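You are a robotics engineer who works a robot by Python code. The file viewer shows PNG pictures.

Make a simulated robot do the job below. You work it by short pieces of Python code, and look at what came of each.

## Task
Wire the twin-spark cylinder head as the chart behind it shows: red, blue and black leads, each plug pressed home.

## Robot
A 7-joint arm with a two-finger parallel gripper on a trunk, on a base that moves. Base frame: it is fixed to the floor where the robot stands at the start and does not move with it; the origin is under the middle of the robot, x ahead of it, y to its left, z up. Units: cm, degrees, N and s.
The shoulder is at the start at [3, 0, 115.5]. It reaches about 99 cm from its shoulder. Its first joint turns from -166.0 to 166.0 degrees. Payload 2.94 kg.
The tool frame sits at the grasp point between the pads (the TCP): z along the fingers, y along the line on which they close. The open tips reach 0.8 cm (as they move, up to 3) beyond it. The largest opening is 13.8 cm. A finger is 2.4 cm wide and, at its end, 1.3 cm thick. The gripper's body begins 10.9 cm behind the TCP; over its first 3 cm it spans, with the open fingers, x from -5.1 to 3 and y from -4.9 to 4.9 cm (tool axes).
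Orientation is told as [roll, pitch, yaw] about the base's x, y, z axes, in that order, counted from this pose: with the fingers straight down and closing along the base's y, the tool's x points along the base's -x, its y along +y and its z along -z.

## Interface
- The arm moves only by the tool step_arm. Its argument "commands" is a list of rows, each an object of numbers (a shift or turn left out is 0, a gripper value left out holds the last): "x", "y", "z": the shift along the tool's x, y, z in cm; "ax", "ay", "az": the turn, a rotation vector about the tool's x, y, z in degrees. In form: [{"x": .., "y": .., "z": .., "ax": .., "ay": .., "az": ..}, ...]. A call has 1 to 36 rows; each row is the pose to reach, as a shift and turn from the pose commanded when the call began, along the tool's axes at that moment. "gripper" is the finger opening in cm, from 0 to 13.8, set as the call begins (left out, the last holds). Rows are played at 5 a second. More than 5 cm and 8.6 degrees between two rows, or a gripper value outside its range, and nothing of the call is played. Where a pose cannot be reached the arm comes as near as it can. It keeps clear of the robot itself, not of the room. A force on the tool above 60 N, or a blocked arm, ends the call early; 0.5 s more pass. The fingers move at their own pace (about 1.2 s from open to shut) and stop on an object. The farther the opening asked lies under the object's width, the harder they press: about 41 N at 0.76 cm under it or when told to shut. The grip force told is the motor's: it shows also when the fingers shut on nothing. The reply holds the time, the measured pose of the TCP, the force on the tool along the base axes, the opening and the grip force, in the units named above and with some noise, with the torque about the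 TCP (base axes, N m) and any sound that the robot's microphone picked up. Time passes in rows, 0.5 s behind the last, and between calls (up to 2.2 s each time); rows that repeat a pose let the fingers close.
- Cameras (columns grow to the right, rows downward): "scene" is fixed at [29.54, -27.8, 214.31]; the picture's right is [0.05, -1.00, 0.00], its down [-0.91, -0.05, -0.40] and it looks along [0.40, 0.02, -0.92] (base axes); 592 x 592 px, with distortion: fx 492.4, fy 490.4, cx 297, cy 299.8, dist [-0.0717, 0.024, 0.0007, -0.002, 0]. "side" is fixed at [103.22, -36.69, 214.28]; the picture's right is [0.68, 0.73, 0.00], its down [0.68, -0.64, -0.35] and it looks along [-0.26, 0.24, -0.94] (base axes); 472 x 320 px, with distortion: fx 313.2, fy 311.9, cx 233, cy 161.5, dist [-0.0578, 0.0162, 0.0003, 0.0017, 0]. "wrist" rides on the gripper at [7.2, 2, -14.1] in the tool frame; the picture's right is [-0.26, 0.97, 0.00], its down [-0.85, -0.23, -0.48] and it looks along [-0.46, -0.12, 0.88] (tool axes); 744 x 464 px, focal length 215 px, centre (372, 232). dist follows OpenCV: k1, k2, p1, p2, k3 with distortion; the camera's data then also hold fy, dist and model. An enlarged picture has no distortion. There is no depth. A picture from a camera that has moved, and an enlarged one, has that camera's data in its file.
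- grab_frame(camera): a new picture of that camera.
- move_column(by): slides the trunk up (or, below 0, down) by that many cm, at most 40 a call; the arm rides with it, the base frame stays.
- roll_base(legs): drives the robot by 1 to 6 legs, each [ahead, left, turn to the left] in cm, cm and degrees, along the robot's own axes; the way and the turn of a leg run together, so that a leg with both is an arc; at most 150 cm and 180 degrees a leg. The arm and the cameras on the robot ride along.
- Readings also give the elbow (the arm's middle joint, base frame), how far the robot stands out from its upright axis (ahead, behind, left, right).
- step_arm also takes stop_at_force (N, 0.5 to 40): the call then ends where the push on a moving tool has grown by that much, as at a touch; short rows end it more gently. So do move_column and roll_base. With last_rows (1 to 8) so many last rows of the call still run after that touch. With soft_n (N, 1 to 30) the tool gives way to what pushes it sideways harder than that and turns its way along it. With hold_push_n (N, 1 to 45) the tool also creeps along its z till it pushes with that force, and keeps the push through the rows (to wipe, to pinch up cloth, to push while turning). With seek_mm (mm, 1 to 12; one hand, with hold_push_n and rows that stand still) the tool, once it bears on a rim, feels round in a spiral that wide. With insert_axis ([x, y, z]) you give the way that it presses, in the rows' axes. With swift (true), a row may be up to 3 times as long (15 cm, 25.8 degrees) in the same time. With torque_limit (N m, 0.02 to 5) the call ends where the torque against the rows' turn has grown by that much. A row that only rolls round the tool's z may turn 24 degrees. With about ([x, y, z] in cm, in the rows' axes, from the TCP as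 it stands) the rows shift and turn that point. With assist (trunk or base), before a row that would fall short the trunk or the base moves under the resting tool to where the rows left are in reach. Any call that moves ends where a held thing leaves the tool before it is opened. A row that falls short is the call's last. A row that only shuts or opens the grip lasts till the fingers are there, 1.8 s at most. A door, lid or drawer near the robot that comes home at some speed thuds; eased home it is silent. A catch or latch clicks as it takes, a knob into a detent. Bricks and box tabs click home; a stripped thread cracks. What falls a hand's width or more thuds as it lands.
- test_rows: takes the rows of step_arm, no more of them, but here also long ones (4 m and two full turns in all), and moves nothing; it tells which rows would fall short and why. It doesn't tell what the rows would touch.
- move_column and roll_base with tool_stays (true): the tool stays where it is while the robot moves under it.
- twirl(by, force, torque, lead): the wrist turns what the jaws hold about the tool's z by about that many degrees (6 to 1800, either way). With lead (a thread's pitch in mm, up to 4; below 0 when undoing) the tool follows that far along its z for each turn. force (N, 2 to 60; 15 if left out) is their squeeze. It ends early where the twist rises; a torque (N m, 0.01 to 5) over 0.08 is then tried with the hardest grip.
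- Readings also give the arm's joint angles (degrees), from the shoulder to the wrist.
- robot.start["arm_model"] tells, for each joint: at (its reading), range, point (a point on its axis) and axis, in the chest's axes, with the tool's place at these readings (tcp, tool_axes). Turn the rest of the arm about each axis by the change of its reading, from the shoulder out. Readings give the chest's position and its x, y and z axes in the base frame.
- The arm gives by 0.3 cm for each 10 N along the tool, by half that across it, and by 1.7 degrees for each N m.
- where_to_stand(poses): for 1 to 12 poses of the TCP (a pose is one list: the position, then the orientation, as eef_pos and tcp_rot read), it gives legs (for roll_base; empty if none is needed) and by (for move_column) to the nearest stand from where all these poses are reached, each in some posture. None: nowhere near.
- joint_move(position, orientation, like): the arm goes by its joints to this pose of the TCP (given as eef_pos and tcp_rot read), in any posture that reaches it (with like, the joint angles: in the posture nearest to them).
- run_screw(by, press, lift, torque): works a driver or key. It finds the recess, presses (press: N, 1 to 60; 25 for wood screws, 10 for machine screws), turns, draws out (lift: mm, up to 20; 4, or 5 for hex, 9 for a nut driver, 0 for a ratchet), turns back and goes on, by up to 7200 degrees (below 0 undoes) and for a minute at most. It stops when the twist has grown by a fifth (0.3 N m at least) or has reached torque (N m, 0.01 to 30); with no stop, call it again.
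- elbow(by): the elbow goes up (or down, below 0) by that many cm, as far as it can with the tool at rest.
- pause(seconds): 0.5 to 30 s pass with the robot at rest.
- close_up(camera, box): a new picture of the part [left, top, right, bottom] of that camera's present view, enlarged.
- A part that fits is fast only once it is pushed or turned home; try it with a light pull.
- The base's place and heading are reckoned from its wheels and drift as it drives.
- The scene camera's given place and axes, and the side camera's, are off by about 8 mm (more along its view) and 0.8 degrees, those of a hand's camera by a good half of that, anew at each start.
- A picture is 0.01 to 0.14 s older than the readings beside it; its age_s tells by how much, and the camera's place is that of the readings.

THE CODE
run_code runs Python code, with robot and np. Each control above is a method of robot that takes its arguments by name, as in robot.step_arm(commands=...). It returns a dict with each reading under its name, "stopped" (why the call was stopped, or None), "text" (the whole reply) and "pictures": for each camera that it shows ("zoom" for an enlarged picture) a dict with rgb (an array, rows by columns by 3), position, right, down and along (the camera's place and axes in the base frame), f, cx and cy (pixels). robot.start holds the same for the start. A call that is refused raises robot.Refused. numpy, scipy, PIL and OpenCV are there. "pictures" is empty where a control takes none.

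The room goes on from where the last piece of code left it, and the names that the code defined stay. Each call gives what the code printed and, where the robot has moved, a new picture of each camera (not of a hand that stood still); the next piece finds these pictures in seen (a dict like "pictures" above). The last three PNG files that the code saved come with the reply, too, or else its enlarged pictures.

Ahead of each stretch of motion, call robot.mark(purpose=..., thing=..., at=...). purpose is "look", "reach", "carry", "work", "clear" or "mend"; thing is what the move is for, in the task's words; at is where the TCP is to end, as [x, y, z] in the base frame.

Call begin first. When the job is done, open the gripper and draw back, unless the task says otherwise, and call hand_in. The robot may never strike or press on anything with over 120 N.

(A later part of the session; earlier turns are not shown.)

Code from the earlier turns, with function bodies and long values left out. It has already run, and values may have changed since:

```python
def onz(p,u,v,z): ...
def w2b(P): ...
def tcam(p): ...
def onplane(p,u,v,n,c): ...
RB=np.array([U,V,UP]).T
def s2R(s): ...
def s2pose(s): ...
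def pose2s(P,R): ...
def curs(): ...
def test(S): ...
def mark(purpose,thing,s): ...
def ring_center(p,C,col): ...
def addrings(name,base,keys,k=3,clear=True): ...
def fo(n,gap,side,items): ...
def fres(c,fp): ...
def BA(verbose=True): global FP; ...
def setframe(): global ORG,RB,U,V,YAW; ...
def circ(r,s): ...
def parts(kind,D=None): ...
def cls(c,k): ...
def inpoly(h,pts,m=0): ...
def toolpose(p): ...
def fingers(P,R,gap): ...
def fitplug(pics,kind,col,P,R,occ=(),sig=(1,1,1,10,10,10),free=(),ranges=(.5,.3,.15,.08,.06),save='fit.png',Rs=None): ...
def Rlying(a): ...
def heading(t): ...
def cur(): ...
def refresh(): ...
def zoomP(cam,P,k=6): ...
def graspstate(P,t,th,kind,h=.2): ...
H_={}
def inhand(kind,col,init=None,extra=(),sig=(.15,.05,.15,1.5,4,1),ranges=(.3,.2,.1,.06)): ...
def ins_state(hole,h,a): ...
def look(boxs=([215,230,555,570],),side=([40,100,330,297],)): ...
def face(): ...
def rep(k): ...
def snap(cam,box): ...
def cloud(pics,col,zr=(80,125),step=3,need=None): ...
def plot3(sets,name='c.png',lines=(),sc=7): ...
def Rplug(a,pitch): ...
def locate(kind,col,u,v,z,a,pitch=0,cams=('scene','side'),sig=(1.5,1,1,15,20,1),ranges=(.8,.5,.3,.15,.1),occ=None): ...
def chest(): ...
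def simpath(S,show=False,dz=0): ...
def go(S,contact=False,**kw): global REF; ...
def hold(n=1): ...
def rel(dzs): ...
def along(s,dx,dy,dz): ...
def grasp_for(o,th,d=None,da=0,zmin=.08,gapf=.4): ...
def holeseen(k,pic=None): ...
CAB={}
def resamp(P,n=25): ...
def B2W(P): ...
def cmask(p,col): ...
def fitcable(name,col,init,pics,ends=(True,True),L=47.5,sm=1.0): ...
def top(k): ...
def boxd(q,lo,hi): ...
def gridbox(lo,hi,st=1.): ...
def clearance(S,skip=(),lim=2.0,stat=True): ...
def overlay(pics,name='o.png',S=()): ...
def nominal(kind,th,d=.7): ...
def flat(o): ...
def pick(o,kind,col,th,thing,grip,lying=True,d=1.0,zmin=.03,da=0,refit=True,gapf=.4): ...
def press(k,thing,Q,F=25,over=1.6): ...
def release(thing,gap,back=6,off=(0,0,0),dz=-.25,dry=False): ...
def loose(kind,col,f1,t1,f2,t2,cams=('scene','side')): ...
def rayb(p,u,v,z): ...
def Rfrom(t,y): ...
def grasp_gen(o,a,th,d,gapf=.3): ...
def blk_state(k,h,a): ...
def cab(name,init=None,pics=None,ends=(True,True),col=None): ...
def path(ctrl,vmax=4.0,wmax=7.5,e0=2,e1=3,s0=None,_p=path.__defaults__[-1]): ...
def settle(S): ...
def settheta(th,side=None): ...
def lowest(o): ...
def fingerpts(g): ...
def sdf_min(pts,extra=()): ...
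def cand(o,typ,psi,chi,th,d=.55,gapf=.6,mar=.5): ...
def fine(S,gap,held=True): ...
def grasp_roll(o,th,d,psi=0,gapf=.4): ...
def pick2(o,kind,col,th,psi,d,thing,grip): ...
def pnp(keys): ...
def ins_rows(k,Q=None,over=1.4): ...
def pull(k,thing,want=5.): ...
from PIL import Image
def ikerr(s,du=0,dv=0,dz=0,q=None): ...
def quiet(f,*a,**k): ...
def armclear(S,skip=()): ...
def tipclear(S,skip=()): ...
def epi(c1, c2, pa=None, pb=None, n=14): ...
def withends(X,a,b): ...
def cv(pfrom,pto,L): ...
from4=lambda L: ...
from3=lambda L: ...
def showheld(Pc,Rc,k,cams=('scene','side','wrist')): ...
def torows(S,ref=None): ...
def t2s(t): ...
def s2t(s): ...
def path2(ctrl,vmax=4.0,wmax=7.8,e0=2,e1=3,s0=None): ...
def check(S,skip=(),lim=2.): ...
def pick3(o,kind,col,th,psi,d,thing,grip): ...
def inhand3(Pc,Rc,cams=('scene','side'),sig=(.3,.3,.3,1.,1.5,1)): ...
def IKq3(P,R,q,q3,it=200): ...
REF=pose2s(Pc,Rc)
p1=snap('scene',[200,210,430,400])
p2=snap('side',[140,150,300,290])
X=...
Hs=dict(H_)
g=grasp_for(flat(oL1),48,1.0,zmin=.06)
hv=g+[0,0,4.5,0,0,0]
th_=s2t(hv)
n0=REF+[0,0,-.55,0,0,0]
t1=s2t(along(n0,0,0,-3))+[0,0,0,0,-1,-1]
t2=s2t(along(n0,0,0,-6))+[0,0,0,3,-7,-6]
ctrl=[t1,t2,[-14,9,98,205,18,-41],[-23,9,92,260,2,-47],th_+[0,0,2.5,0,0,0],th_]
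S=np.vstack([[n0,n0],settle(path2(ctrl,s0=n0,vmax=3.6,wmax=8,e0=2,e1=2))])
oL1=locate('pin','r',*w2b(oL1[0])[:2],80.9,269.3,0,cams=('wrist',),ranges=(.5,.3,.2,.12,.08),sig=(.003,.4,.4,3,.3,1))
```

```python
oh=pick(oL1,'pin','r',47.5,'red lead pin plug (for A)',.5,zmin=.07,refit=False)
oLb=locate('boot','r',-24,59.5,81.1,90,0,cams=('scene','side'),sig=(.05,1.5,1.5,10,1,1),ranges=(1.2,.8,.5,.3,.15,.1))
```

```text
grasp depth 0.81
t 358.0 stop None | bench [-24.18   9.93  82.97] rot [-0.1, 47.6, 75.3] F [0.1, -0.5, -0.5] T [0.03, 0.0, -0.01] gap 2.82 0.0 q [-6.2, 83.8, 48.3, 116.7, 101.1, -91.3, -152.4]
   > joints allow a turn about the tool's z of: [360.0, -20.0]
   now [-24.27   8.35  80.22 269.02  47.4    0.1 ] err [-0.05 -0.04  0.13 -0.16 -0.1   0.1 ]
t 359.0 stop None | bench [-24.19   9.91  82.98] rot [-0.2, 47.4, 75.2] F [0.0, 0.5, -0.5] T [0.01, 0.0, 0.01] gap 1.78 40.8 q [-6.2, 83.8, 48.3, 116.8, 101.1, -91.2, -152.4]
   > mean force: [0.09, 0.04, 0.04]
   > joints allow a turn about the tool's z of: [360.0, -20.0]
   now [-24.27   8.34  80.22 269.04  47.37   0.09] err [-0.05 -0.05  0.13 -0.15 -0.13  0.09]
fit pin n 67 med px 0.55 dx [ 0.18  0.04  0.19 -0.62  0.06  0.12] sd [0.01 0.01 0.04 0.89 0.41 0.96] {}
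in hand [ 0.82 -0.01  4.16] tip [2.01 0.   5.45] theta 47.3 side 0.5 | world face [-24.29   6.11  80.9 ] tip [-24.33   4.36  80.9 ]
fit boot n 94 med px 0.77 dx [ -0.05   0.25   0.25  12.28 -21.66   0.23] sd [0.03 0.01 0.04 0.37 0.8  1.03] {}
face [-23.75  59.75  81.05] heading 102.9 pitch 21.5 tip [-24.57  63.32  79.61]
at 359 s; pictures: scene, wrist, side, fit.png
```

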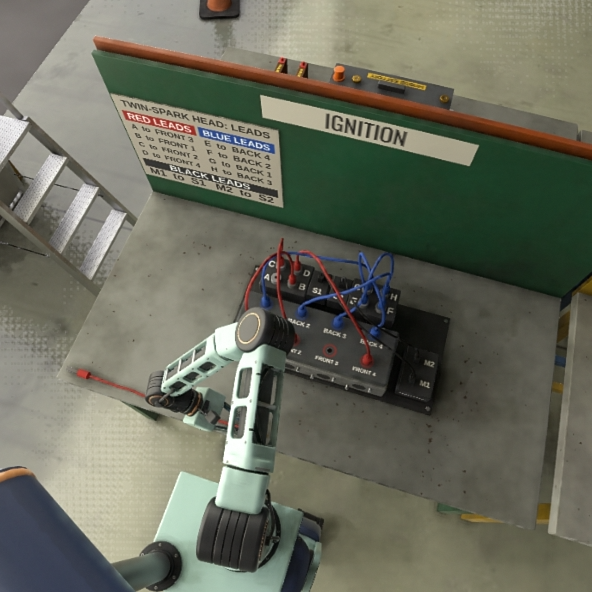

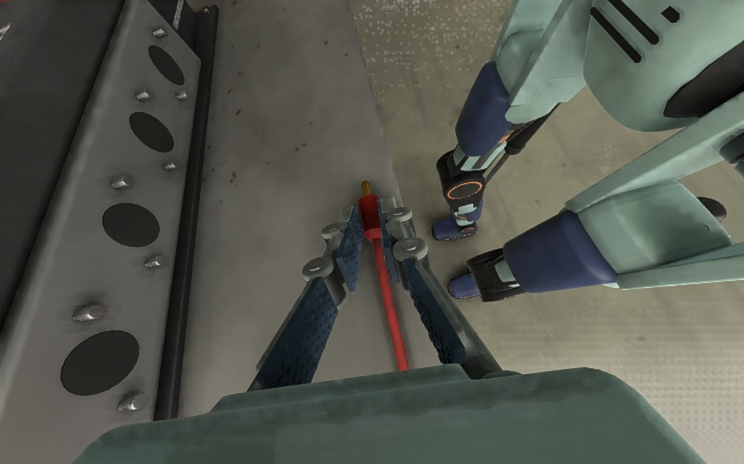

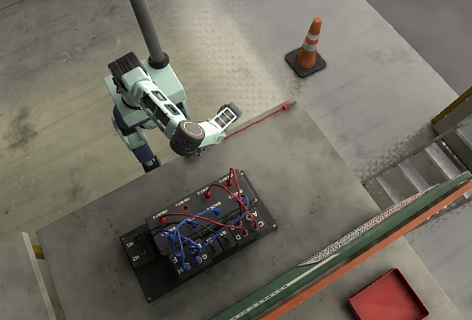

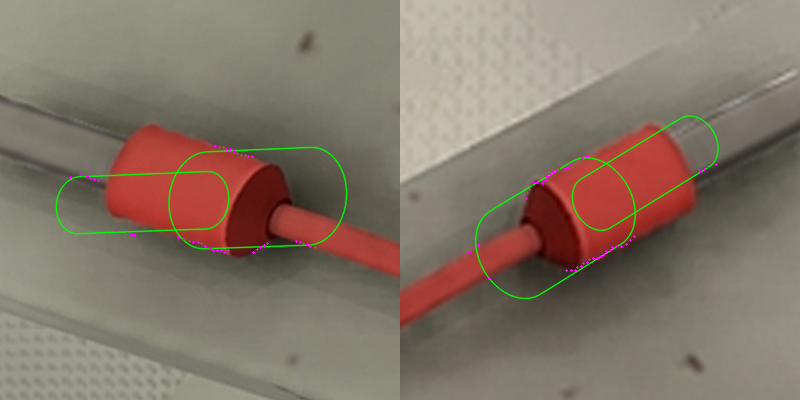

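```python
H_['p']=np.array([.82,-.01,4.16]);settheta(47.4,.1)
e=ins_state('A',1.75+1.0,104);te=s2t(e);print(e,te)
ctrl=[[-23.8,8.6,86,267,0,-46],[-20,13,98,243,4,-42],[-8,22.5,104,192,9,-39],[5,25.5,103,138,11,-40],[14,22.5,100.5,106,10.5,-41],te+[-.6,2.4,1.0,0,0,0],te]
S=settle(path2(ctrl,vmax=3.2,wmax=7.2,e0=2,e1=4));ok=check(S,lim=3);tipclear(S);fine(S[::2],1.8)
for s in S[::2]:
    P,R=s2pose(s);f=w2b(P+R@H_['p']);t=RB.T@R@H_['r'][:,2];print((f+1.75*t).round(1),round(np.linalg.norm(f-3.6*t-[-24,57.6,81]),1),end=' | ')
```

```text
[ 15.98  14.23  98.48 104.09 -42.6    0.14] [ 15.98  14.23  98.48 104.04  10.23 -41.35]
  clearance: {'GB1/fingers': (1.8, 30), 'CF2/tips': (1.0, 29), 'CF2/fingers': (2.0, 29)}
  ik end [-16.  73.  37.  50. 106. -93. -51.] worst err 0.0 min margin 15 elbow [-14.  12. 131.]
  forearm axis to cables {} end elbow [-14.  12. 131.] wrist [ 11.  35. 120.]
31 every row is in reach
  plug axis to cables {'CF2': (4.0, 29), 'BF1': (4.6, 29)}
[(0.9, 0), (6.0, 0), (11.5, 0), (12.8, 2), (12.2, 2), (11.4, 2), (10.0, 2), (9.0, 2), (8.0, 2), (7.8, 2), (7.4, 2), (6.5, 2), (4.8, 2), (4.9, 2), (5.2, 2), (5.2, 2)]
[-24.2   4.5  81.8] 47.8 | [-23.6   5.3  86.8] 47.4 | [-22.2   7.3  92.3] 46.6 | [-20.2  10.   96.3] 45.9 | [-17.9  12.8  98.8] 45.3 | [-15.1  15.5 100.2] 45.0 | [-12.1  18.1 100.8] 45.0 | [ -8.9  20.3 100.9] 45.3 | [ -5.4  22.1 100.6] 46.1 | [ -1.7  23.5 100. ] 47.2 | [ 2.3 24.3 99.2] 48.8 | [ 6.7 24.3 98.2] 51.0 | [11.4 22.8 97. ] 54.3 | [14.8 18.4 95.6] 58.7 | [15.7 15.5 94.7] 60.9 | [15.8 14.9 94.5] 61.4 |
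at 359 s; pictures: scene, wrist, side
```

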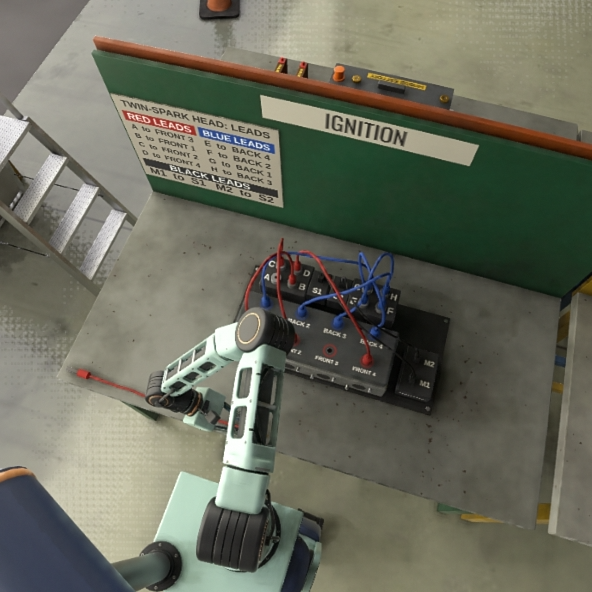

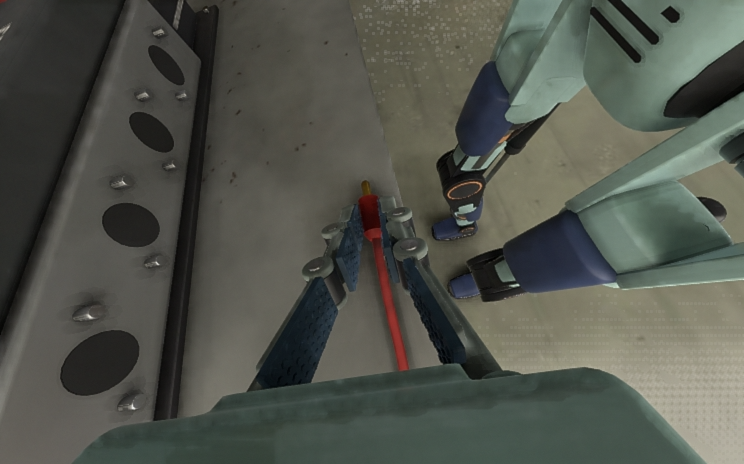

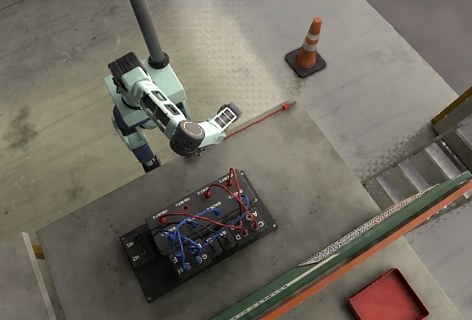

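```python
mark('carry','red lead pin plug to A',e);r=go(S)
p1=snap('scene',[100,200,400,450]);p2=snap('side',[150,100,350,280])
Image.fromarray(p1['rgb']).save('a.png');Image.fromarray(p2['rgb']).save('b.png')
Pc,Rc=pnp(['A']);print(pose2s(Pc,Rc),REF)
pp,rr=inhand3(Pc,Rc)
```

```text
t 365.3 stop None | bench [ 15.13  17.14 100.06] rot [-0.3, -42.7, -89.6] F [-0.1, -0.8, -0.5] T [-0.04, 0.03, -0.02] gap 1.78 40.7 q [-16.8, 72.4, 36.5, 49.7, 107.1, -93.0, -51.2]
   > joints allow a turn about the tool's z of: [230.0, -120.0]
   now [ 15.94  14.17  98.59 104.11 -42.69   0.34] err [-0.05 -0.06  0.11  0.02 -0.09  0.21]
A [-0.04  0.12] 0.991 True | 
 pose corr (bench) [ 0.03 -0.01  0.08] [-0.01 -0.    0.  ] sd [0.03 0.09 0.07] cost 0.2
[ 15.96  14.16  98.67 104.11 -42.69   0.34] [ 15.94  14.17  98.59 104.11 -42.69   0.34]
fit pin n 86 med px 0.49 dx [ 0.05 -0.05  0.14  0.04 -2.98  0.36] sd [0.01 0.   0.01 0.69 0.28 0.79] {}
in hand [ 0.88 -0.05  4.3 ] tip [ 1.99 -0.04  5.64] theta 50.4 side 0.3 world tip [15.77 14.66 94.55]
at 366 s; pictures: scene, wrist, side, a.png, b.png, fit.png
```

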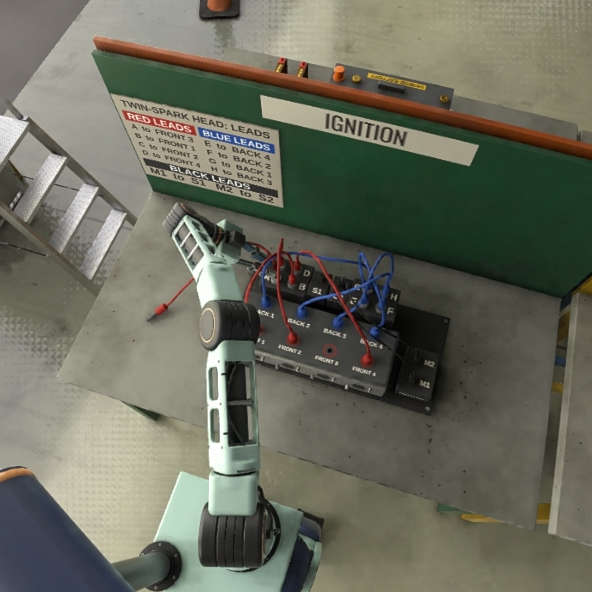

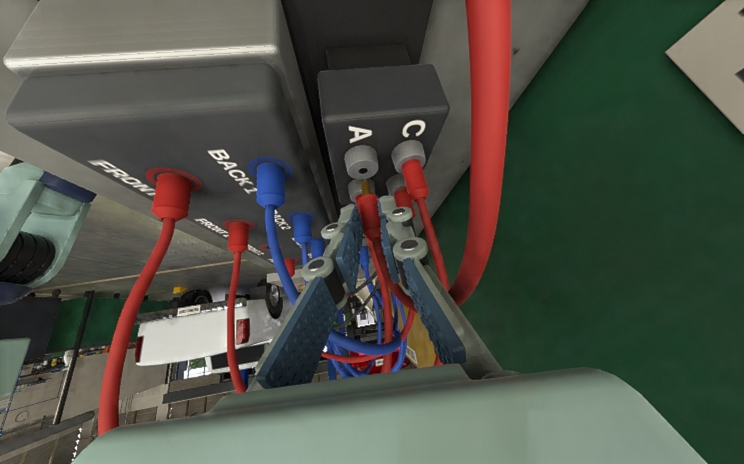

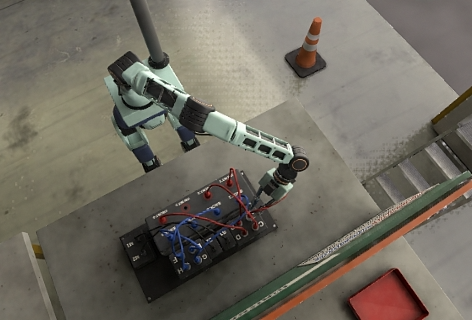

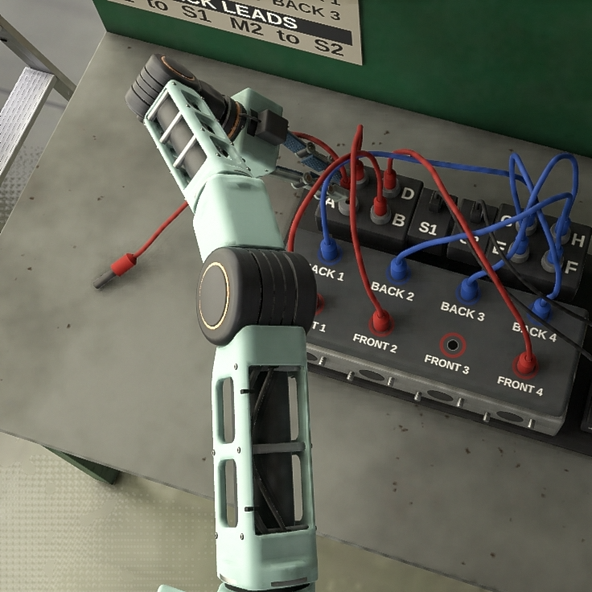

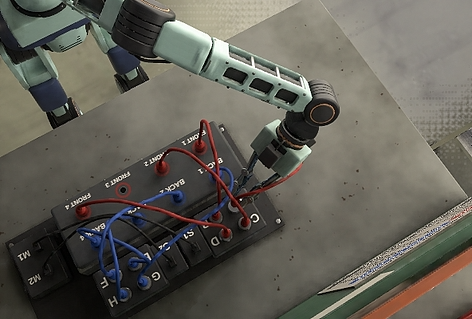

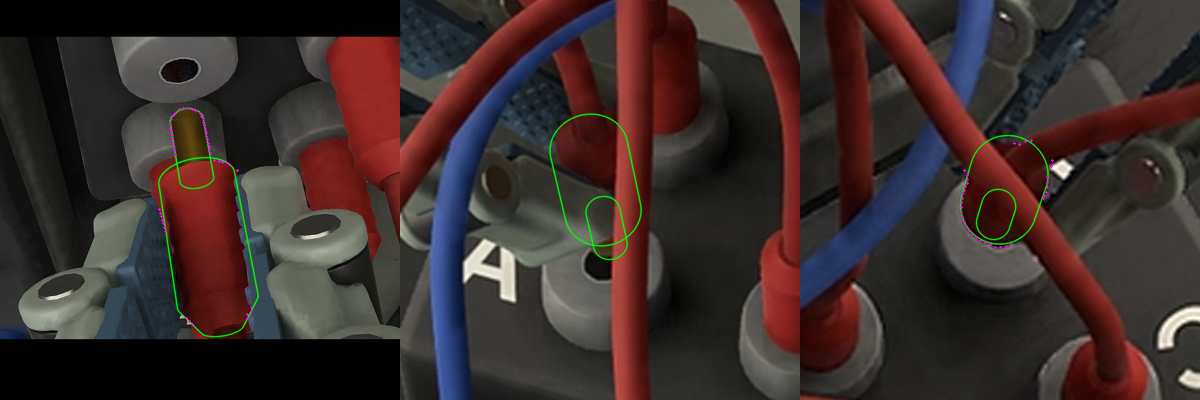

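```python
H_['p']=np.array([.80,-.04,4.26]);t=np.array([np.cos(np.radians(47.6)),0,np.sin(np.radians(47.6))]);H_['r']=Rfrom(t,np.array([0,1.,0]))
showheld(Pc,Rc,'A')
```

```text
tip [15.77 14.72 94.63]
at 369 s; pictures: h.png
```

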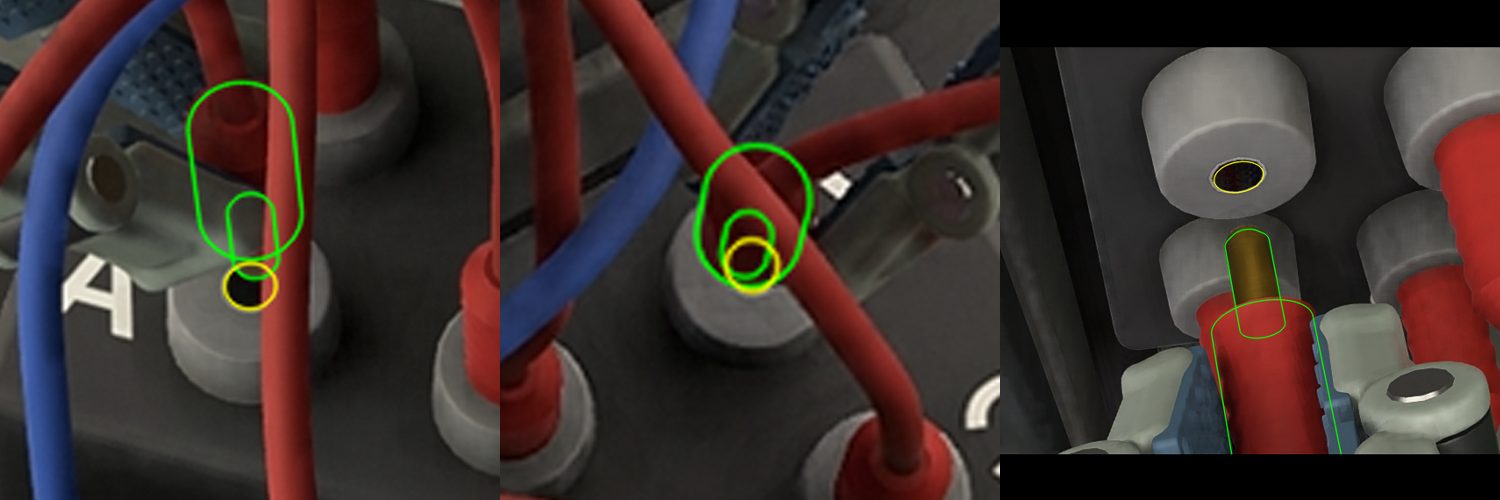

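```python
REF=pose2s(Pc,Rc)
ok=press('A','red lead pin plug into A',None,over=1.9);print(ok)
if ok: ok2=pull('A','red lead pin plug in A')
p1=snap('scene',[100,200,400,450]);p2=snap('side',[150,100,350,280])
Image.fromarray(p1['rgb']).save('a.png');Image.fromarray(p2['rgb']).save('b.png')
```

```text
t 372.1 stop stopped in row 12: the force on the tool changed by as much as was asked; the commanded pose now lies on the row's line, as far along as the tool got | bench [15.18 17.13 97.  ] rot [0.3, -43.1, -90.4] F [-2.8, -0.1, 5.9] T [-0.15, 0.01, -0.02] gap 1.78 41.5 q [-17.5, 75.5, 35.9, 48.3, 106.1, -91.5, -49.7]
   > joints allow a turn about the tool's z of: [230.0, -120.0]
   > heard: snap
   > stopped in row 12: the force on the tool changed by as much as was asked; the commanded pose now lies on the row's line, as far along as the tool got
   now [ 15.98  14.33  95.59 103.49 -43.08  -0.21] err [-0.01  0.02  1.7  -0.62 -0.68 -0.21]
   face rel hole [ 0.   -0.01 -0.21] force bench [-2.7  -0.76  5.9 ]
True
t 373.1 stop None | bench [15.22 16.95 97.08] rot [0.0, -42.2, -89.6] F [-1.5, 0.2, -6.9] T [0.01, 0.09, -0.02] gap 1.78 40.6 q [-16.7, 74.7, 36.3, 49.7, 106.5, -90.8, -49.8]
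   > mean force: [-2.5, -1.0, -6.0]
   > joints allow a turn about the tool's z of: [230.0, -120.0]
   now [ 15.95  14.23  95.59 104.33 -42.17   0.18] err [-0.04 -0.1  -0.54  0.84  0.9   0.4 ]
   face rel hole [-0.06 -0.08 -0.2 ] force bench [-1.5  -0.16 -6.9 ]
   HOLDS 0.01
at 373 s; pictures: scene, wrist, side, a.png, b.png
```

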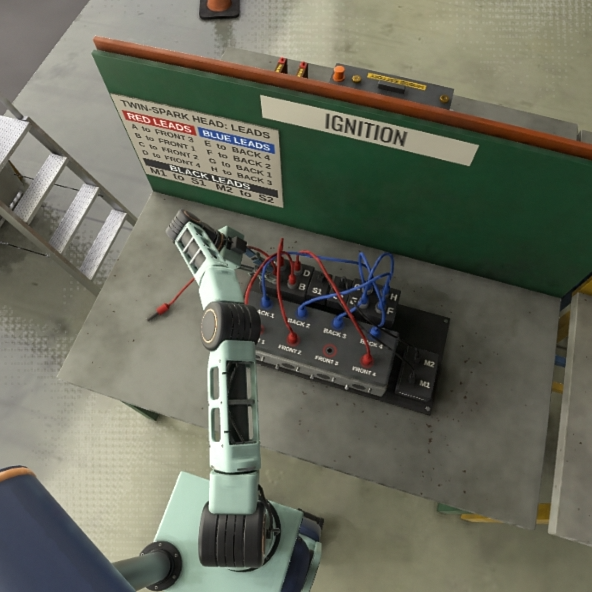

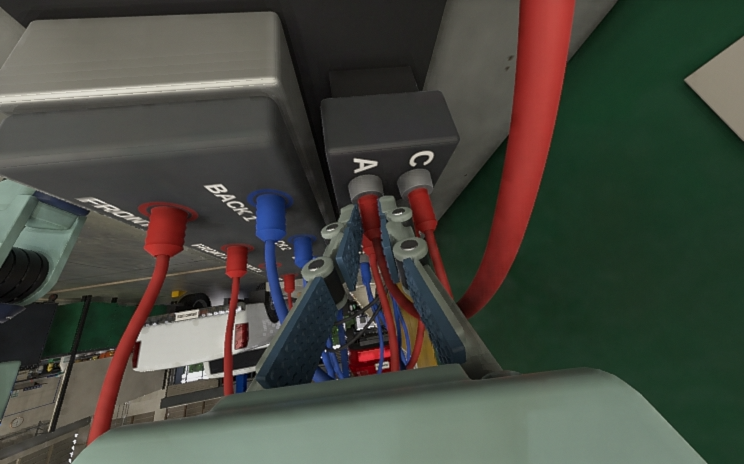

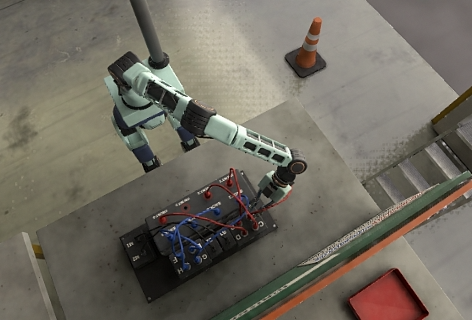

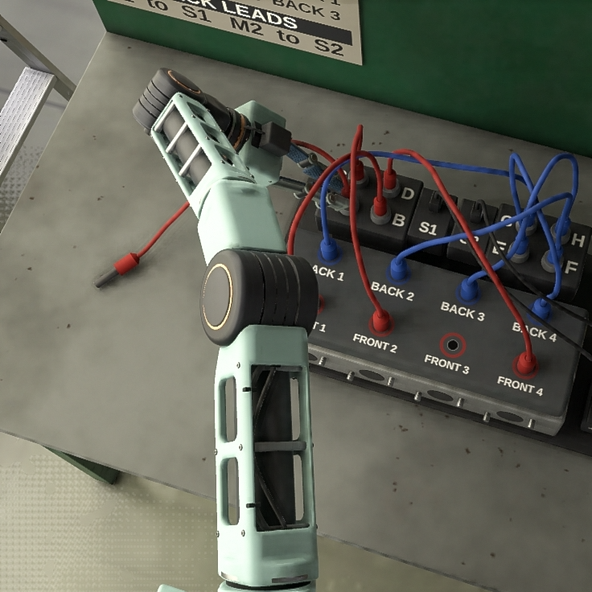

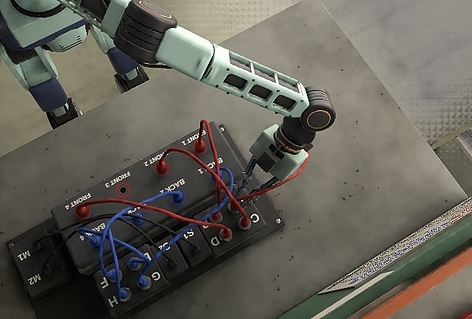

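```python
zz=81.7;f=w2b(onz(p1,118,269,zz));t=w2b(onz(p1,97,285,80.65));print(f,t)
oB=locate('boot','r',*f,np.degrees(np.arctan2(t[1]-f[1],t[0]-f[0]))%360,15,cams=('scene',),sig=(.1,1,1,10,6,1),ranges=(.4,.25,.12,.1))
rear=w2b(oB[0]-oB[1][:,2]*3.6)
pw=snap('wrist',[0,0,744,464])
X=np.array([top('A'),[16.4,16,101],[18,20,103.5],[18,27,101],[15,34,95],[9,40,88],rear])
cab('RA',X,[p1,p2,pw],ends=(True,False),col='r');overlay([p1,p2]);CAB['RA']=(CAB['RA'][0][:-3],'r')
n0=REF+[0,0,-.5,0,0,0];t1=s2t(along(n0,0,0,-4));t2=s2t(along(n0,0,0,-9))+[-1,0,0,2,1,3]
for th in (42,46):
    for psi in (0,-5,-10):
        g=grasp_roll(oB,th,1.0,psi);hv=along(g,0,0,-3)+[0,0,3,0,0,0];th_=s2t(hv)
        ctrl=[t1,t2,[8,28,106,120,8,-16],[3,40,98,140,-7,12],th_+[0,0,3,0,0,0],th_]
        S=np.vstack([path2(ctrl,s0=n0,vmax=3.6,wmax=7,e0=2,e1=2),path([g],s0=hv,vmax=2,e0=0,e1=0)]);print(th,psi,end='');armclear(S);simpath(S);clearance(S[-3:])
```

```text
[ 0.22 47.   81.7 ] [-2.81 49.43 80.65]
fit boot n 163 med px 0.29 dx [  0.08  -0.09   0.09   0.72   9.25 -11.01] sd [0.14 0.08 0.04 0.49 1.2  1.07] {}
face [ 0.08 47.   81.75] heading 142.9 pitch 5.9 tip [-3.04 49.36 81.35]
RA [[15.8, 14.9, 97.1], [16.7, 16.9, 102.3], [17.9, 22.5, 102.7], [17.6, 27.7, 99.8], [16.4, 32.0, 95.9], [14.0, 35.7, 91.9], [10.1, 38.8, 88.6], [6.0, 41.8, 85.6], [3.4, 45.0, 81.4]]
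42 0  forearm axis to cables {'BF1': (7.4, 19), 'RA': (10.2, 19)} end elbow [-14.  15. 115.] wrist [ 13.  34. 106.]
  ik end [ -19.  100.   73.   23.  138.  -83. -109.] worst err 1.9 min margin 18 elbow [-17.  19. 114.]
  clearance: {'RA/box': (0.8, 2), 'RA/fingers': (1.7, 2)}
42 -5  forearm axis to cables {'BF1': (7.0, 16), 'RA': (9.4, 20)} end elbow [-16.  17. 114.] wrist [ 14.  34. 106.]
  ik end [ -24.  102.   74.   11.  139.  -85. -117.] worst err 0.1 min margin 9 elbow [-16.  17. 114.]
  clearance: {'RA/box': (0.8, 2), 'RA/fingers': (1.7, 2)}
42 -10  forearm axis to cables {'BF1': (4.1, 18), 'CF2': (10.6, 17), 'RA': (8.9, 20), 'GB1': (11.9, 19)} end elbow [-13.  11. 116.] wrist [ 13.  32. 106.]
  ik end [ -12.  100.   74.   34.  136.  -73. -113.] worst err 0.0 min margin 18 elbow [-13.  11. 116.]
  clearance: {'RA/box': (0.8, 2), 'RA/fingers': (1.7, 2)}
46 0  forearm axis to cables {'BF1': (8.8, 17), 'RA': (8.5, 20)} end elbow [-17.  18. 114.] wrist [ 14.  33. 105.]
  ik end [ -26.  103.   76.    5.  140.  -91. -116.] worst err 3.1 min margin 3 elbow [-14.  14. 115.]
  clearance: {'RA/fingers': (1.3, 2), 'RA/box': (-0.1, 2), 'RA/palm': (1.8, 2), 'RA/j6': (1.4, 2)}
46 -5  forearm axis to cables {'BF1': (6.9, 15), 'RA': (7.7, 20)} end elbow [-16.  18. 114.] wrist [ 14.  32. 105.]
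  ik end [ -24.  104.   77.    7.  140.  -88. -120.] worst err 1.6 min margin 4 elbow [-14.  13. 115.]
  clearance: {'RA/fingers': (1.2, 2), 'RA/box': (-0.1, 2), 'RA/j6': (1.2, 2), 'RA/palm': (1.8, 2), 'RA/wrist': (2.0, 2)}
46 -10  forearm axis to cables {'BF1': (4.0, 17), 'CF2': (10.6, 16), 'GB1': (11.1, 18), 'RA': (6.9, 20)} end elbow [-14.  13. 114.] wrist [ 14.  32. 104.]
  ik end [ -17.  103.   77.   21.  140.  -80. -119.] worst err 0.0 min margin 15 elbow [-14.  13. 114.]
  clearance: {'RA/fingers': (1.2, 2), 'RA/box': (-0.1, 2), 'RA/j6': (1.1, 2), 'RA/palm': (1.8, 2)}
at 373 s; pictures: fit.png, o.png
```

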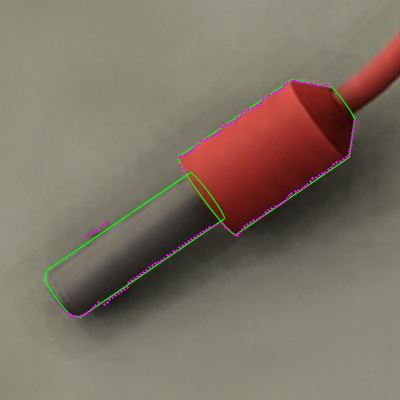

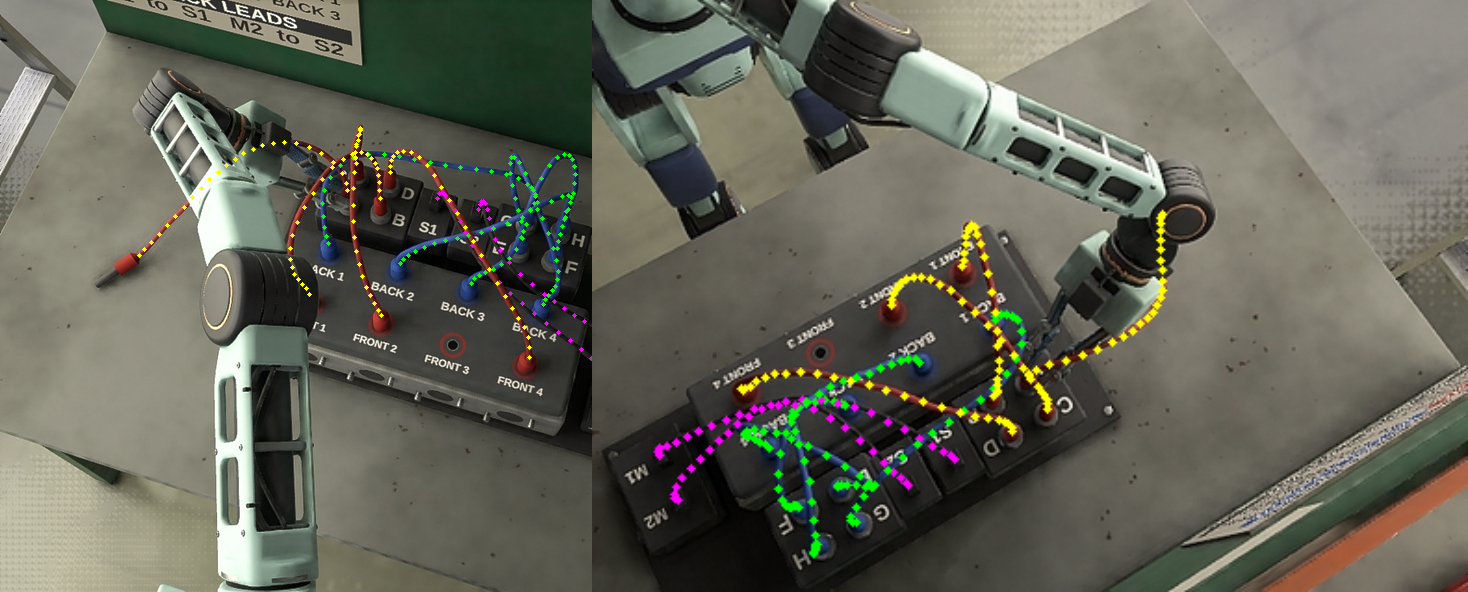

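```python
f=w2b(onz(p1,118,269,81.25));oB=locate('boot','r',*f,143,7,cams=('scene',),sig=(.005,1,1,10,2,1),ranges=(.4,.25,.12,.1))
for th in (34,37):
    for psi in (-4,-7):
        g=grasp_roll(oB,th,.95,psi);hv=along(g,0,0,-3)+[0,0,3,0,0,0];th_=s2t(hv)
        ctrl=[t1,t2,[8,28,106,120,8,-16],[3,40,98,140,-7,12],th_+[0,0,3,0,0,0],th_]
        S=np.vstack([path2(ctrl,s0=n0,vmax=3.6,wmax=7,e0=2,e1=2),path([g],s0=hv,vmax=2,e0=0,e1=0)]);print(th,psi,end='');armclear(S);simpath(S);clearance(S[-3:]);fine([g],3.,False)
Hs=dict(H_);nominal('boot',36,.9)
for a in (125,135,145):
    e=ins_state('F3',0,a);print(a,e,ikerr(e+[0,0,5,0,0,0],q=np.array([13,45,49,138,67,-76,-25.])));clearance([e,e+[0,0,5,0,0,0],e+[-1,-1,11,0,0,0]],lim=3)
H_.update(Hs)
```

```text
fit boot n 162 med px 0.36 dx [ 0.   -0.05  0.12  0.16  1.42  0.16] sd [0.01 0.01 0.01 0.72 1.35 0.74] {}
face [ 0.23 47.22 81.24] heading 143.2 pitch 5.6 tip [-2.9  49.57 80.85]
34 -4  forearm axis to cables {'BF1': (8.1, 18)} end elbow [-14.  14. 117.] wrist [ 12.  36. 108.]
  ik end [ -18.   98.   70.   30.  133.  -75. -106.] worst err 0.0 min margin 20 elbow [-14.  14. 117.]
  clearance: {}
[(0.4, 0)]
34 -7  forearm axis to cables {'BF1': (6.7, 18)} end elbow [-13.  11. 117.] wrist [ 11.  35. 107.]
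  ik end [ -13.   97.   70.   39.  132.  -70. -105.] worst err 0.0 min margin 20 elbow [-13.  11. 117.]
  clearance: {}
[(0.2, 0)]
37 -4  forearm axis to cables {'BF1': (8.0, 17), 'RA': (11.4, 19)} end elbow [-15.  16. 116.] wrist [ 13.  36. 107.]
  ik end [ -21.  100.   72.   21.  136.  -80. -111.] worst err 0.0 min margin 18 elbow [-15.  16. 116.]
  clearance: {'RA/fingers': (1.9, 2), 'RA/box': (1.4, 2)}
[(0.4, 0)]
37 -7  forearm axis to cables {'BF1': (6.2, 18), 'RA': (11.1, 19)} end elbow [-13.  12. 116.] wrist [ 12.  35. 107.]
  ik end [ -14.   99.   72.   33.  134.  -73. -109.] worst err 0.0 min margin 19 elbow [-13.  12. 116.]
  clearance: {'RA/fingers': (1.9, 2), 'RA/box': (1.4, 2)}
[(0.2, 0)]
125 [  0.52  -5.74  94.85 125.   -54.     0.  ] (np.float64(0.00012660051585094108), array([ 15.63,  47.69,  44.56, 129.73,  77.65, -81.42, -20.8 ]))
  clearance: {'CF2/fingers': (1.9, 0), 'CF2/palm': (2.3, 0), 'head/tips': (0.4, 0), 'head/fingers': (1.9, 0)}
135 [  0.64  -5.64  94.85 135.   -54.     0.  ] (np.float64(3.935962255881296e-05), array([ 18.82,  45.14,  44.05, 137.01,  67.4 , -77.72, -20.93]))
  clearance: {'head/tips': (0.4, 0), 'head/fingers': (1.9, 0)}
145 [  0.74  -5.52  94.85 145.   -54.    -0.  ] (np.float64(4.905824390217836e-05), array([ 22.86,  42.75,  42.65, 143.37,  55.15, -73.95, -21.25]))
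  clearance: {'head/tips': (0.4, 0), 'head/fingers': (1.9, 0)}
at 373 s; pictures: fit.png
```

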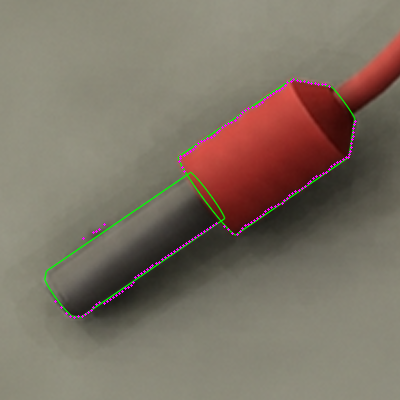

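```python
g=grasp_roll(oB,35,.95,-5.5);hv=along(g,0,0,-3)+[0,0,2.5,0,0,0];th_=s2t(hv)
ctrl=[t1,t2,[8,28,106,120,8,-16],[3,40,98,140,-8,10],th_+[0,0,3,0,0,0],th_]
S=np.vstack([[n0,n0],settle(path2(ctrl,s0=n0,vmax=3.6,wmax=7,e0=2,e1=2))]);ok=check(S,lim=2.5)
if ok:
    mark('reach','red lead boot (lead from A), after letting go at A',hv);r=go(S,gripper=2.9)
    oB2=locate('boot','r',*w2b(oB[0]),143.2,6,cams=('wrist',),ranges=(.8,.5,.3,.2,.12,.08),sig=(.03,.6,.6,6,3,1))
```

```text
clearance: {'CF2/tips': (1.7, 1), 'CF2/fingers': (2.1, 0), 'RA/tips': (0.5, 2), 'RA/fingers': (-0.3, 0), 'head/tips': (2.5, 1), 'packL/tips': (0.5, 1), 'packL/fingers': (2.4, 1)}
  ik end [ -12.   93.   71.   37.  134.  -76. -104.] worst err 0.0 min margin 20 elbow [-12.  11. 120.]
  forearm axis to cables {'BF1': (7.5, 19)} end elbow [-12.  11. 120.] wrist [ 13.  35. 112.]
20 every row is in reach
t 377.5 stop None | bench [ 3.23 44.22 88.75] rot [6.8, 29.5, -46.3] F [-0.2, 0.0, -0.2] T [0.0, 0.0, 0.0] gap 2.86 0.0 q [-11.8, 93.2, 72.1, 38.1, 133.4, -75.9, -104.4]
   > joints allow a turn about the tool's z of: [280.0, -70.0]
   now [  3.15  44.66  85.63 147.49  29.53  -6.79] err [-0.14 -0.1   0.01  0.72  0.28 -0.51]
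fit boot n 186 med px 0.43 dx [  0.11  -0.21  -0.    -0.25  -3.58 -45.69] sd [0.04 0.   0.01 0.16 0.31 0.82] {}
face [ 0.1  47.06 81.35] heading 141.6 pitch 9.1 tip [-2.94 49.47 80.73]
at 378 s; pictures: scene, wrist, side, fit.png
```

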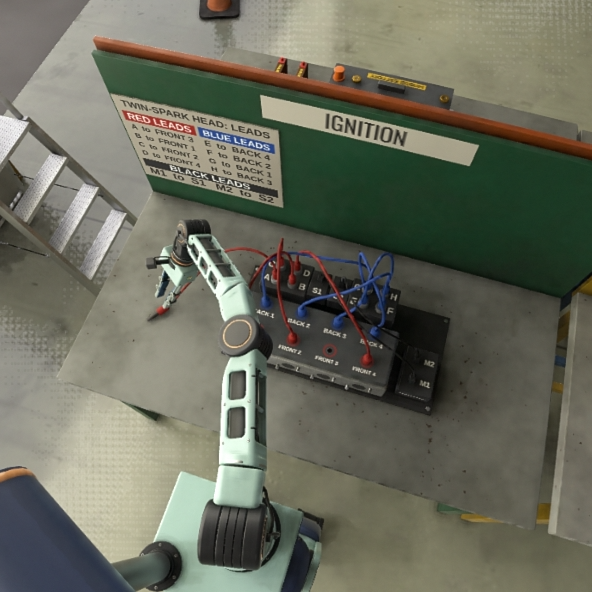

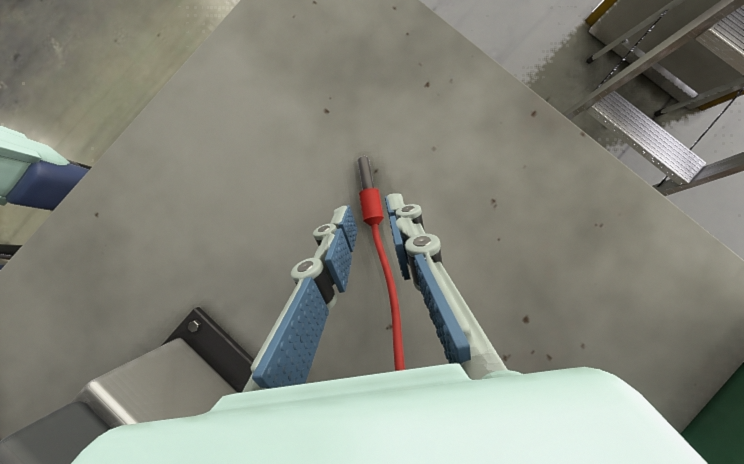

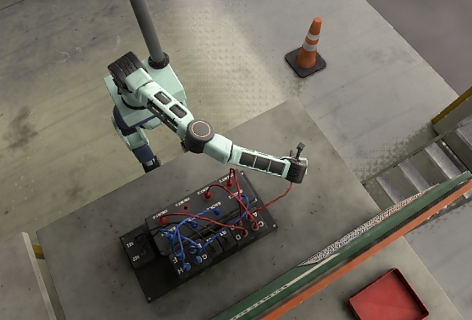

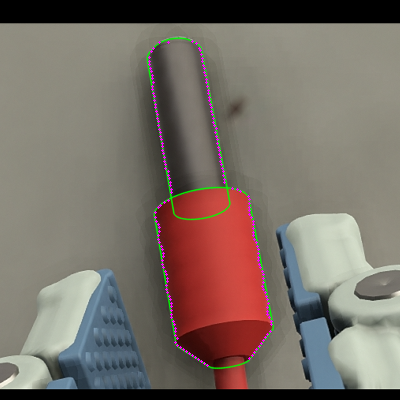

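```python
g=grasp_roll(oB2,38,1.0,-5.5);S=path([g+[0,0,2,0,0,0]+np.r_[along(g,0,0,-1)-g],g],vmax=1.6,e0=1,e1=2)
if check(S): oh=pick3(oB2,'boot','r',38,-5.5,1.0,'red lead boot (lead from A)',1.0)
```

```text
clearance: {}
  ik end [ -13.   97.   71.   38.  132.  -71. -103.] worst err 0.0 min margin 21 elbow [-13.  12. 117.]
  forearm axis to cables {'BF1': (6.8, 2)} end elbow [-13.  12. 117.] wrist [ 11.  35. 108.]
5 every row is in reach
[(4.7, 0), (3.4, 0), (1.9, 0), (1.0, 0), (0.5, 0)]
t 378.9 stop None | bench [ 2.12 45.3  84.29] rot [6.4, 29.2, -48.3] F [-0.7, 0.0, 0.0] T [0.01, 0.01, 0.0] gap 2.86 0.0 q [-13.1, 97.0, 71.2, 37.8, 132.1, -71.4, -103.2]
   > joints allow a turn about the tool's z of: [280.0, -70.0]
   now [  1.91  45.71  80.86 145.47  29.1   -6.4 ] err [-0.15  0.08  0.13  0.    0.4  -0.2 ]
t 379.9 stop None | bench [ 2.12 45.28 84.3 ] rot [6.2, 28.9, -48.5] F [-0.2, 0.5, -0.9] T [0.0, 0.0, -0.01] gap 2.17 41.0 q [-13.2, 96.9, 71.0, 37.8, 131.9, -71.5, -102.9]
   > mean force: [0.01, -0.13, -0.09]
   > joints allow a turn about the tool's z of: [280.0, -70.0]
   now [  2.02  45.72  81.   145.53  28.9   -6.28] err [-0.04  0.08  0.27  0.06  0.2  -0.09]
fit boot n 104 med px 0.29 dx [ 0.01  0.04  0.22 -7.94 -0.03 -6.98] sd [0.03 0.01 0.05 1.64 1.03 1.06] {}
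in hand [ 1.04 -0.03  4.03] tip [ 4.12 -0.07  6.46] theta 38.3 side -0.6 | world face [ 0.04 47.18 81.16] tip [-3.02 49.56 80.53]
at 380 s; pictures: scene, wrist, side, fit.png
```

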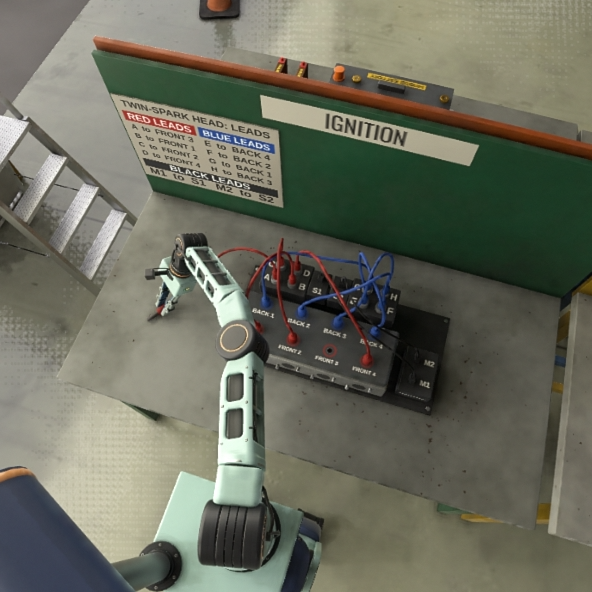

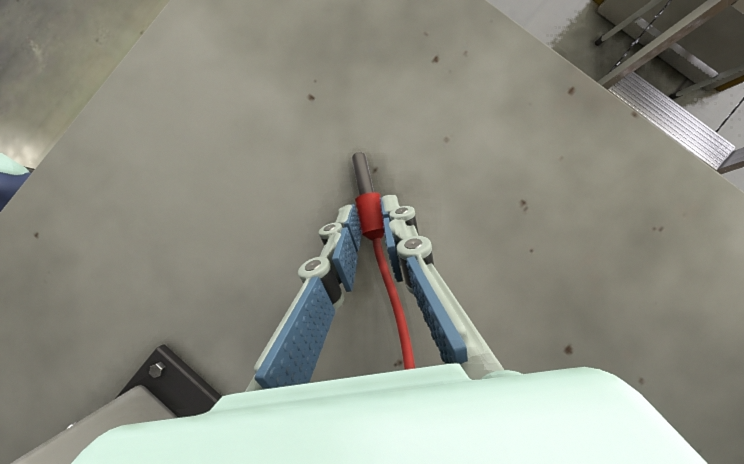

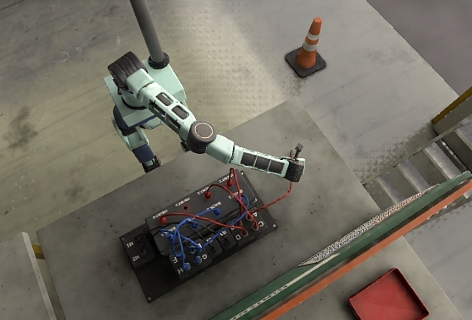

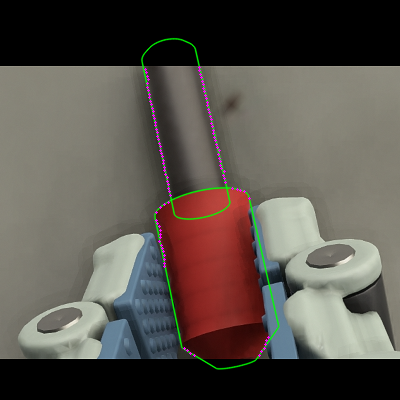

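```python
H_['p']=np.array([1.07,-.02,3.98]);settheta(38.1,-.5)
e=ins_state('F3',3.93+1.0,136);te=s2t(e);print(e,te,s2t(REF))
ctrl=[[2.3,44.5,88,144,-19,19],[4.5,38,103,150,-4,9],[9,26,121,160,12,-2],[9,10,127,162,22,-8],[1,-5,119,148,31,-25],te+[-1,-1.5,6,1,-2,1],te+[0,0,1.5,0,0,0],te]
S=settle(path2(ctrl,vmax=3.7,wmax=7.5,e0=2,e1=4));ok=check(S,skip=('RA',),lim=3.5);tipclear(S,('RA',));fine(S[-6:],2.12)
check(np.vstack([S[:-1],e+[0,0,-3,0,0,0],e+[0,0,-6,0,0,0]]),skip=('RA',))
for s in S[::2]:
    P,R=s2pose(s);f=w2b(P+R@H_['p']);t=RB.T@R@H_['r'][:,2];print((f-3.6*t).round(0),round(np.linalg.norm(f-3.6*t-top('A')),1),end=' | ')
```

```text
[  0.43  -5.42  99.83 135.36 -51.9   -0.81] [  0.43  -5.42  99.83 135.76  37.58 -35.8 ] [  2.06  45.63  80.73 143.88 -19.89  21.53]
  clearance: {}
  ik end [ 25.  47.  50. 138.  66. -79. -24.] worst err 0.0 min margin 8 elbow [-20.  -9. 146.]
  forearm axis to cables {'BF1': (6.9, 0)} end elbow [-20.  -9. 146.] wrist [-17.  11. 118.]
31 every row is in reach
  plug axis to cables {'BF1': (4.3, 16), 'DF4': (5.4, 25)}
[(8.0, 2), (5.2, 2), (3.1, 2), (1.7, 2), (1.0, 2), (1.0, 2)]
  clearance: {'head/tips': (-0.3, 31), 'head/fingers': (1.0, 31)}
  ik end [ 21.  57.  43. 135.  59. -83. -18.] worst err 0.0 min margin 8 elbow [-16.  -9. 140.]
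  forearm axis to cables {'BF1': (6.9, 0)} end elbow [-16.  -9. 140.] wrist [-17.  11. 112.]
32 every row is in reach
[ 3. 45. 83.] 35.5 | [ 3. 43. 89.] 32.2 | [ 4. 41. 95.] 28.6 | [  5.  38. 102.] 25.8 | [  6.  35. 108.] 24.5 | [  7.  31. 114.] 24.7 | [  8.  26. 119.] 26.1 | [  9.  20. 124.] 27.9 | [  8.  14. 126.] 29.7 | [  7.   7. 125.] 30.9 | [  4.   1. 123.] 31.5 | [  1.  -4. 118.] 31.4 | [ -0.  -6. 111.] 29.8 | [ -0.  -6. 105.] 27.3 | [ -0.  -5. 102.] 25.9 | [ -0.  -5. 101.] 25.7 |
at 380 s; pictures: scene, wrist, side
```

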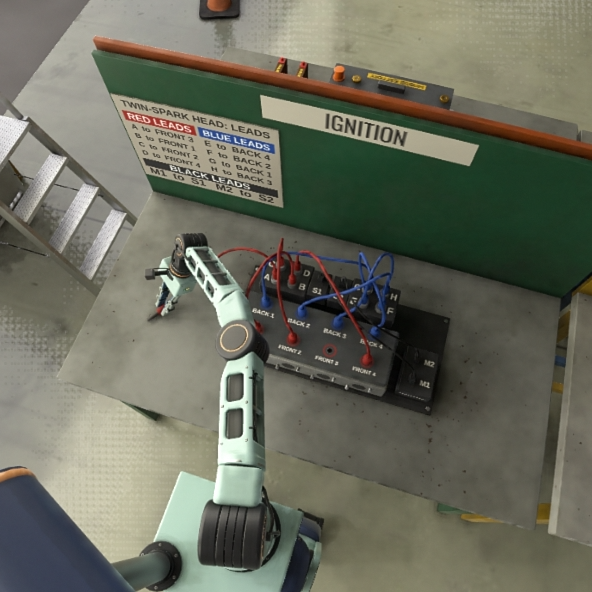

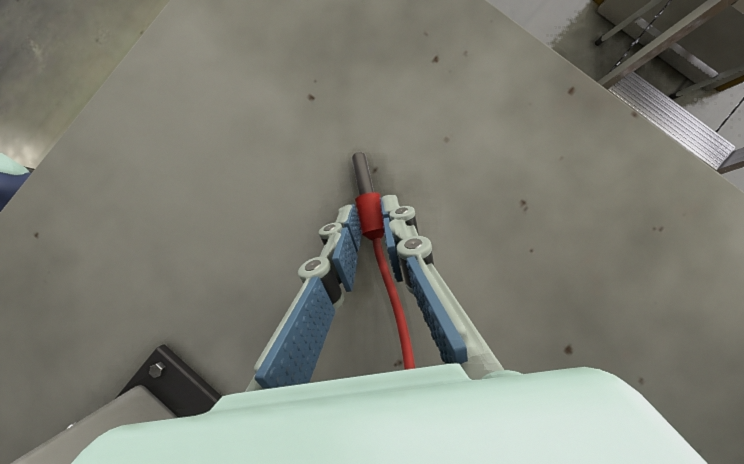

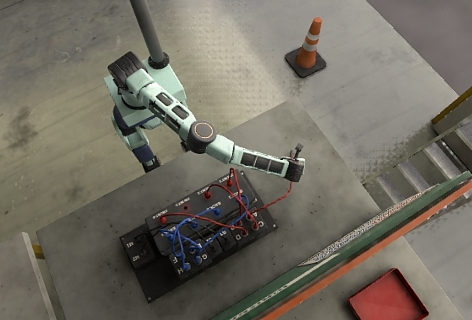

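```python
mark('carry','red lead boot to FRONT 3',e);r=go(S)
p1=snap('scene',[200,210,430,400]);p2=snap('side',[140,150,300,290])
Image.fromarray(p1['rgb']).save('a.png');Image.fromarray(p2['rgb']).save('b.png')
Pc,Rc=pnp(['F3']);print(pose2s(Pc,Rc),REF)
pp,rr=inhand3(Pc,Rc,cams=('side',))
```

```text
t 386.3 stop None | bench [ -1.85  -3.15 100.96] rot [0.7, -51.4, -58.4] F [-0.9, 0.4, -0.8] T [-0.01, 0.04, 0.03] gap 2.17 40.7 q [26.2, 47.3, 51.5, 137.9, 66.4, -79.3, -24.8]
   > joints allow a turn about the tool's z of: [220.0, -150.0]
   now [  0.36  -5.39  99.93 135.55 -51.51  -0.54] err [-0.07  0.03  0.1   0.19  0.39  0.27]
F3 [0.02 0.03] 0.997 True | 
 pose corr (bench) [-0.03 -0.01  0.01] [-0.    0.01 -0.  ] sd [0.06 0.1  0.07] cost 0.0
[  0.33  -5.4   99.95 135.56 -51.51  -0.53] [  0.36  -5.39  99.93 135.55 -51.51  -0.54]
fit boot n 149 med px 0.43 dx [ 0.02  0.02 -0.01 -0.39  1.47  0.67] sd [0.   0.   0.01 0.54 0.14 0.42] {}
in hand [ 1.09 -0.01  3.97] tip [4.24 0.01 6.32] theta 36.6 side 0.3 world tip [-0.19 -4.83 93.62]
at 386 s; pictures: scene, wrist, side, a.png, b.png, fit.png
```

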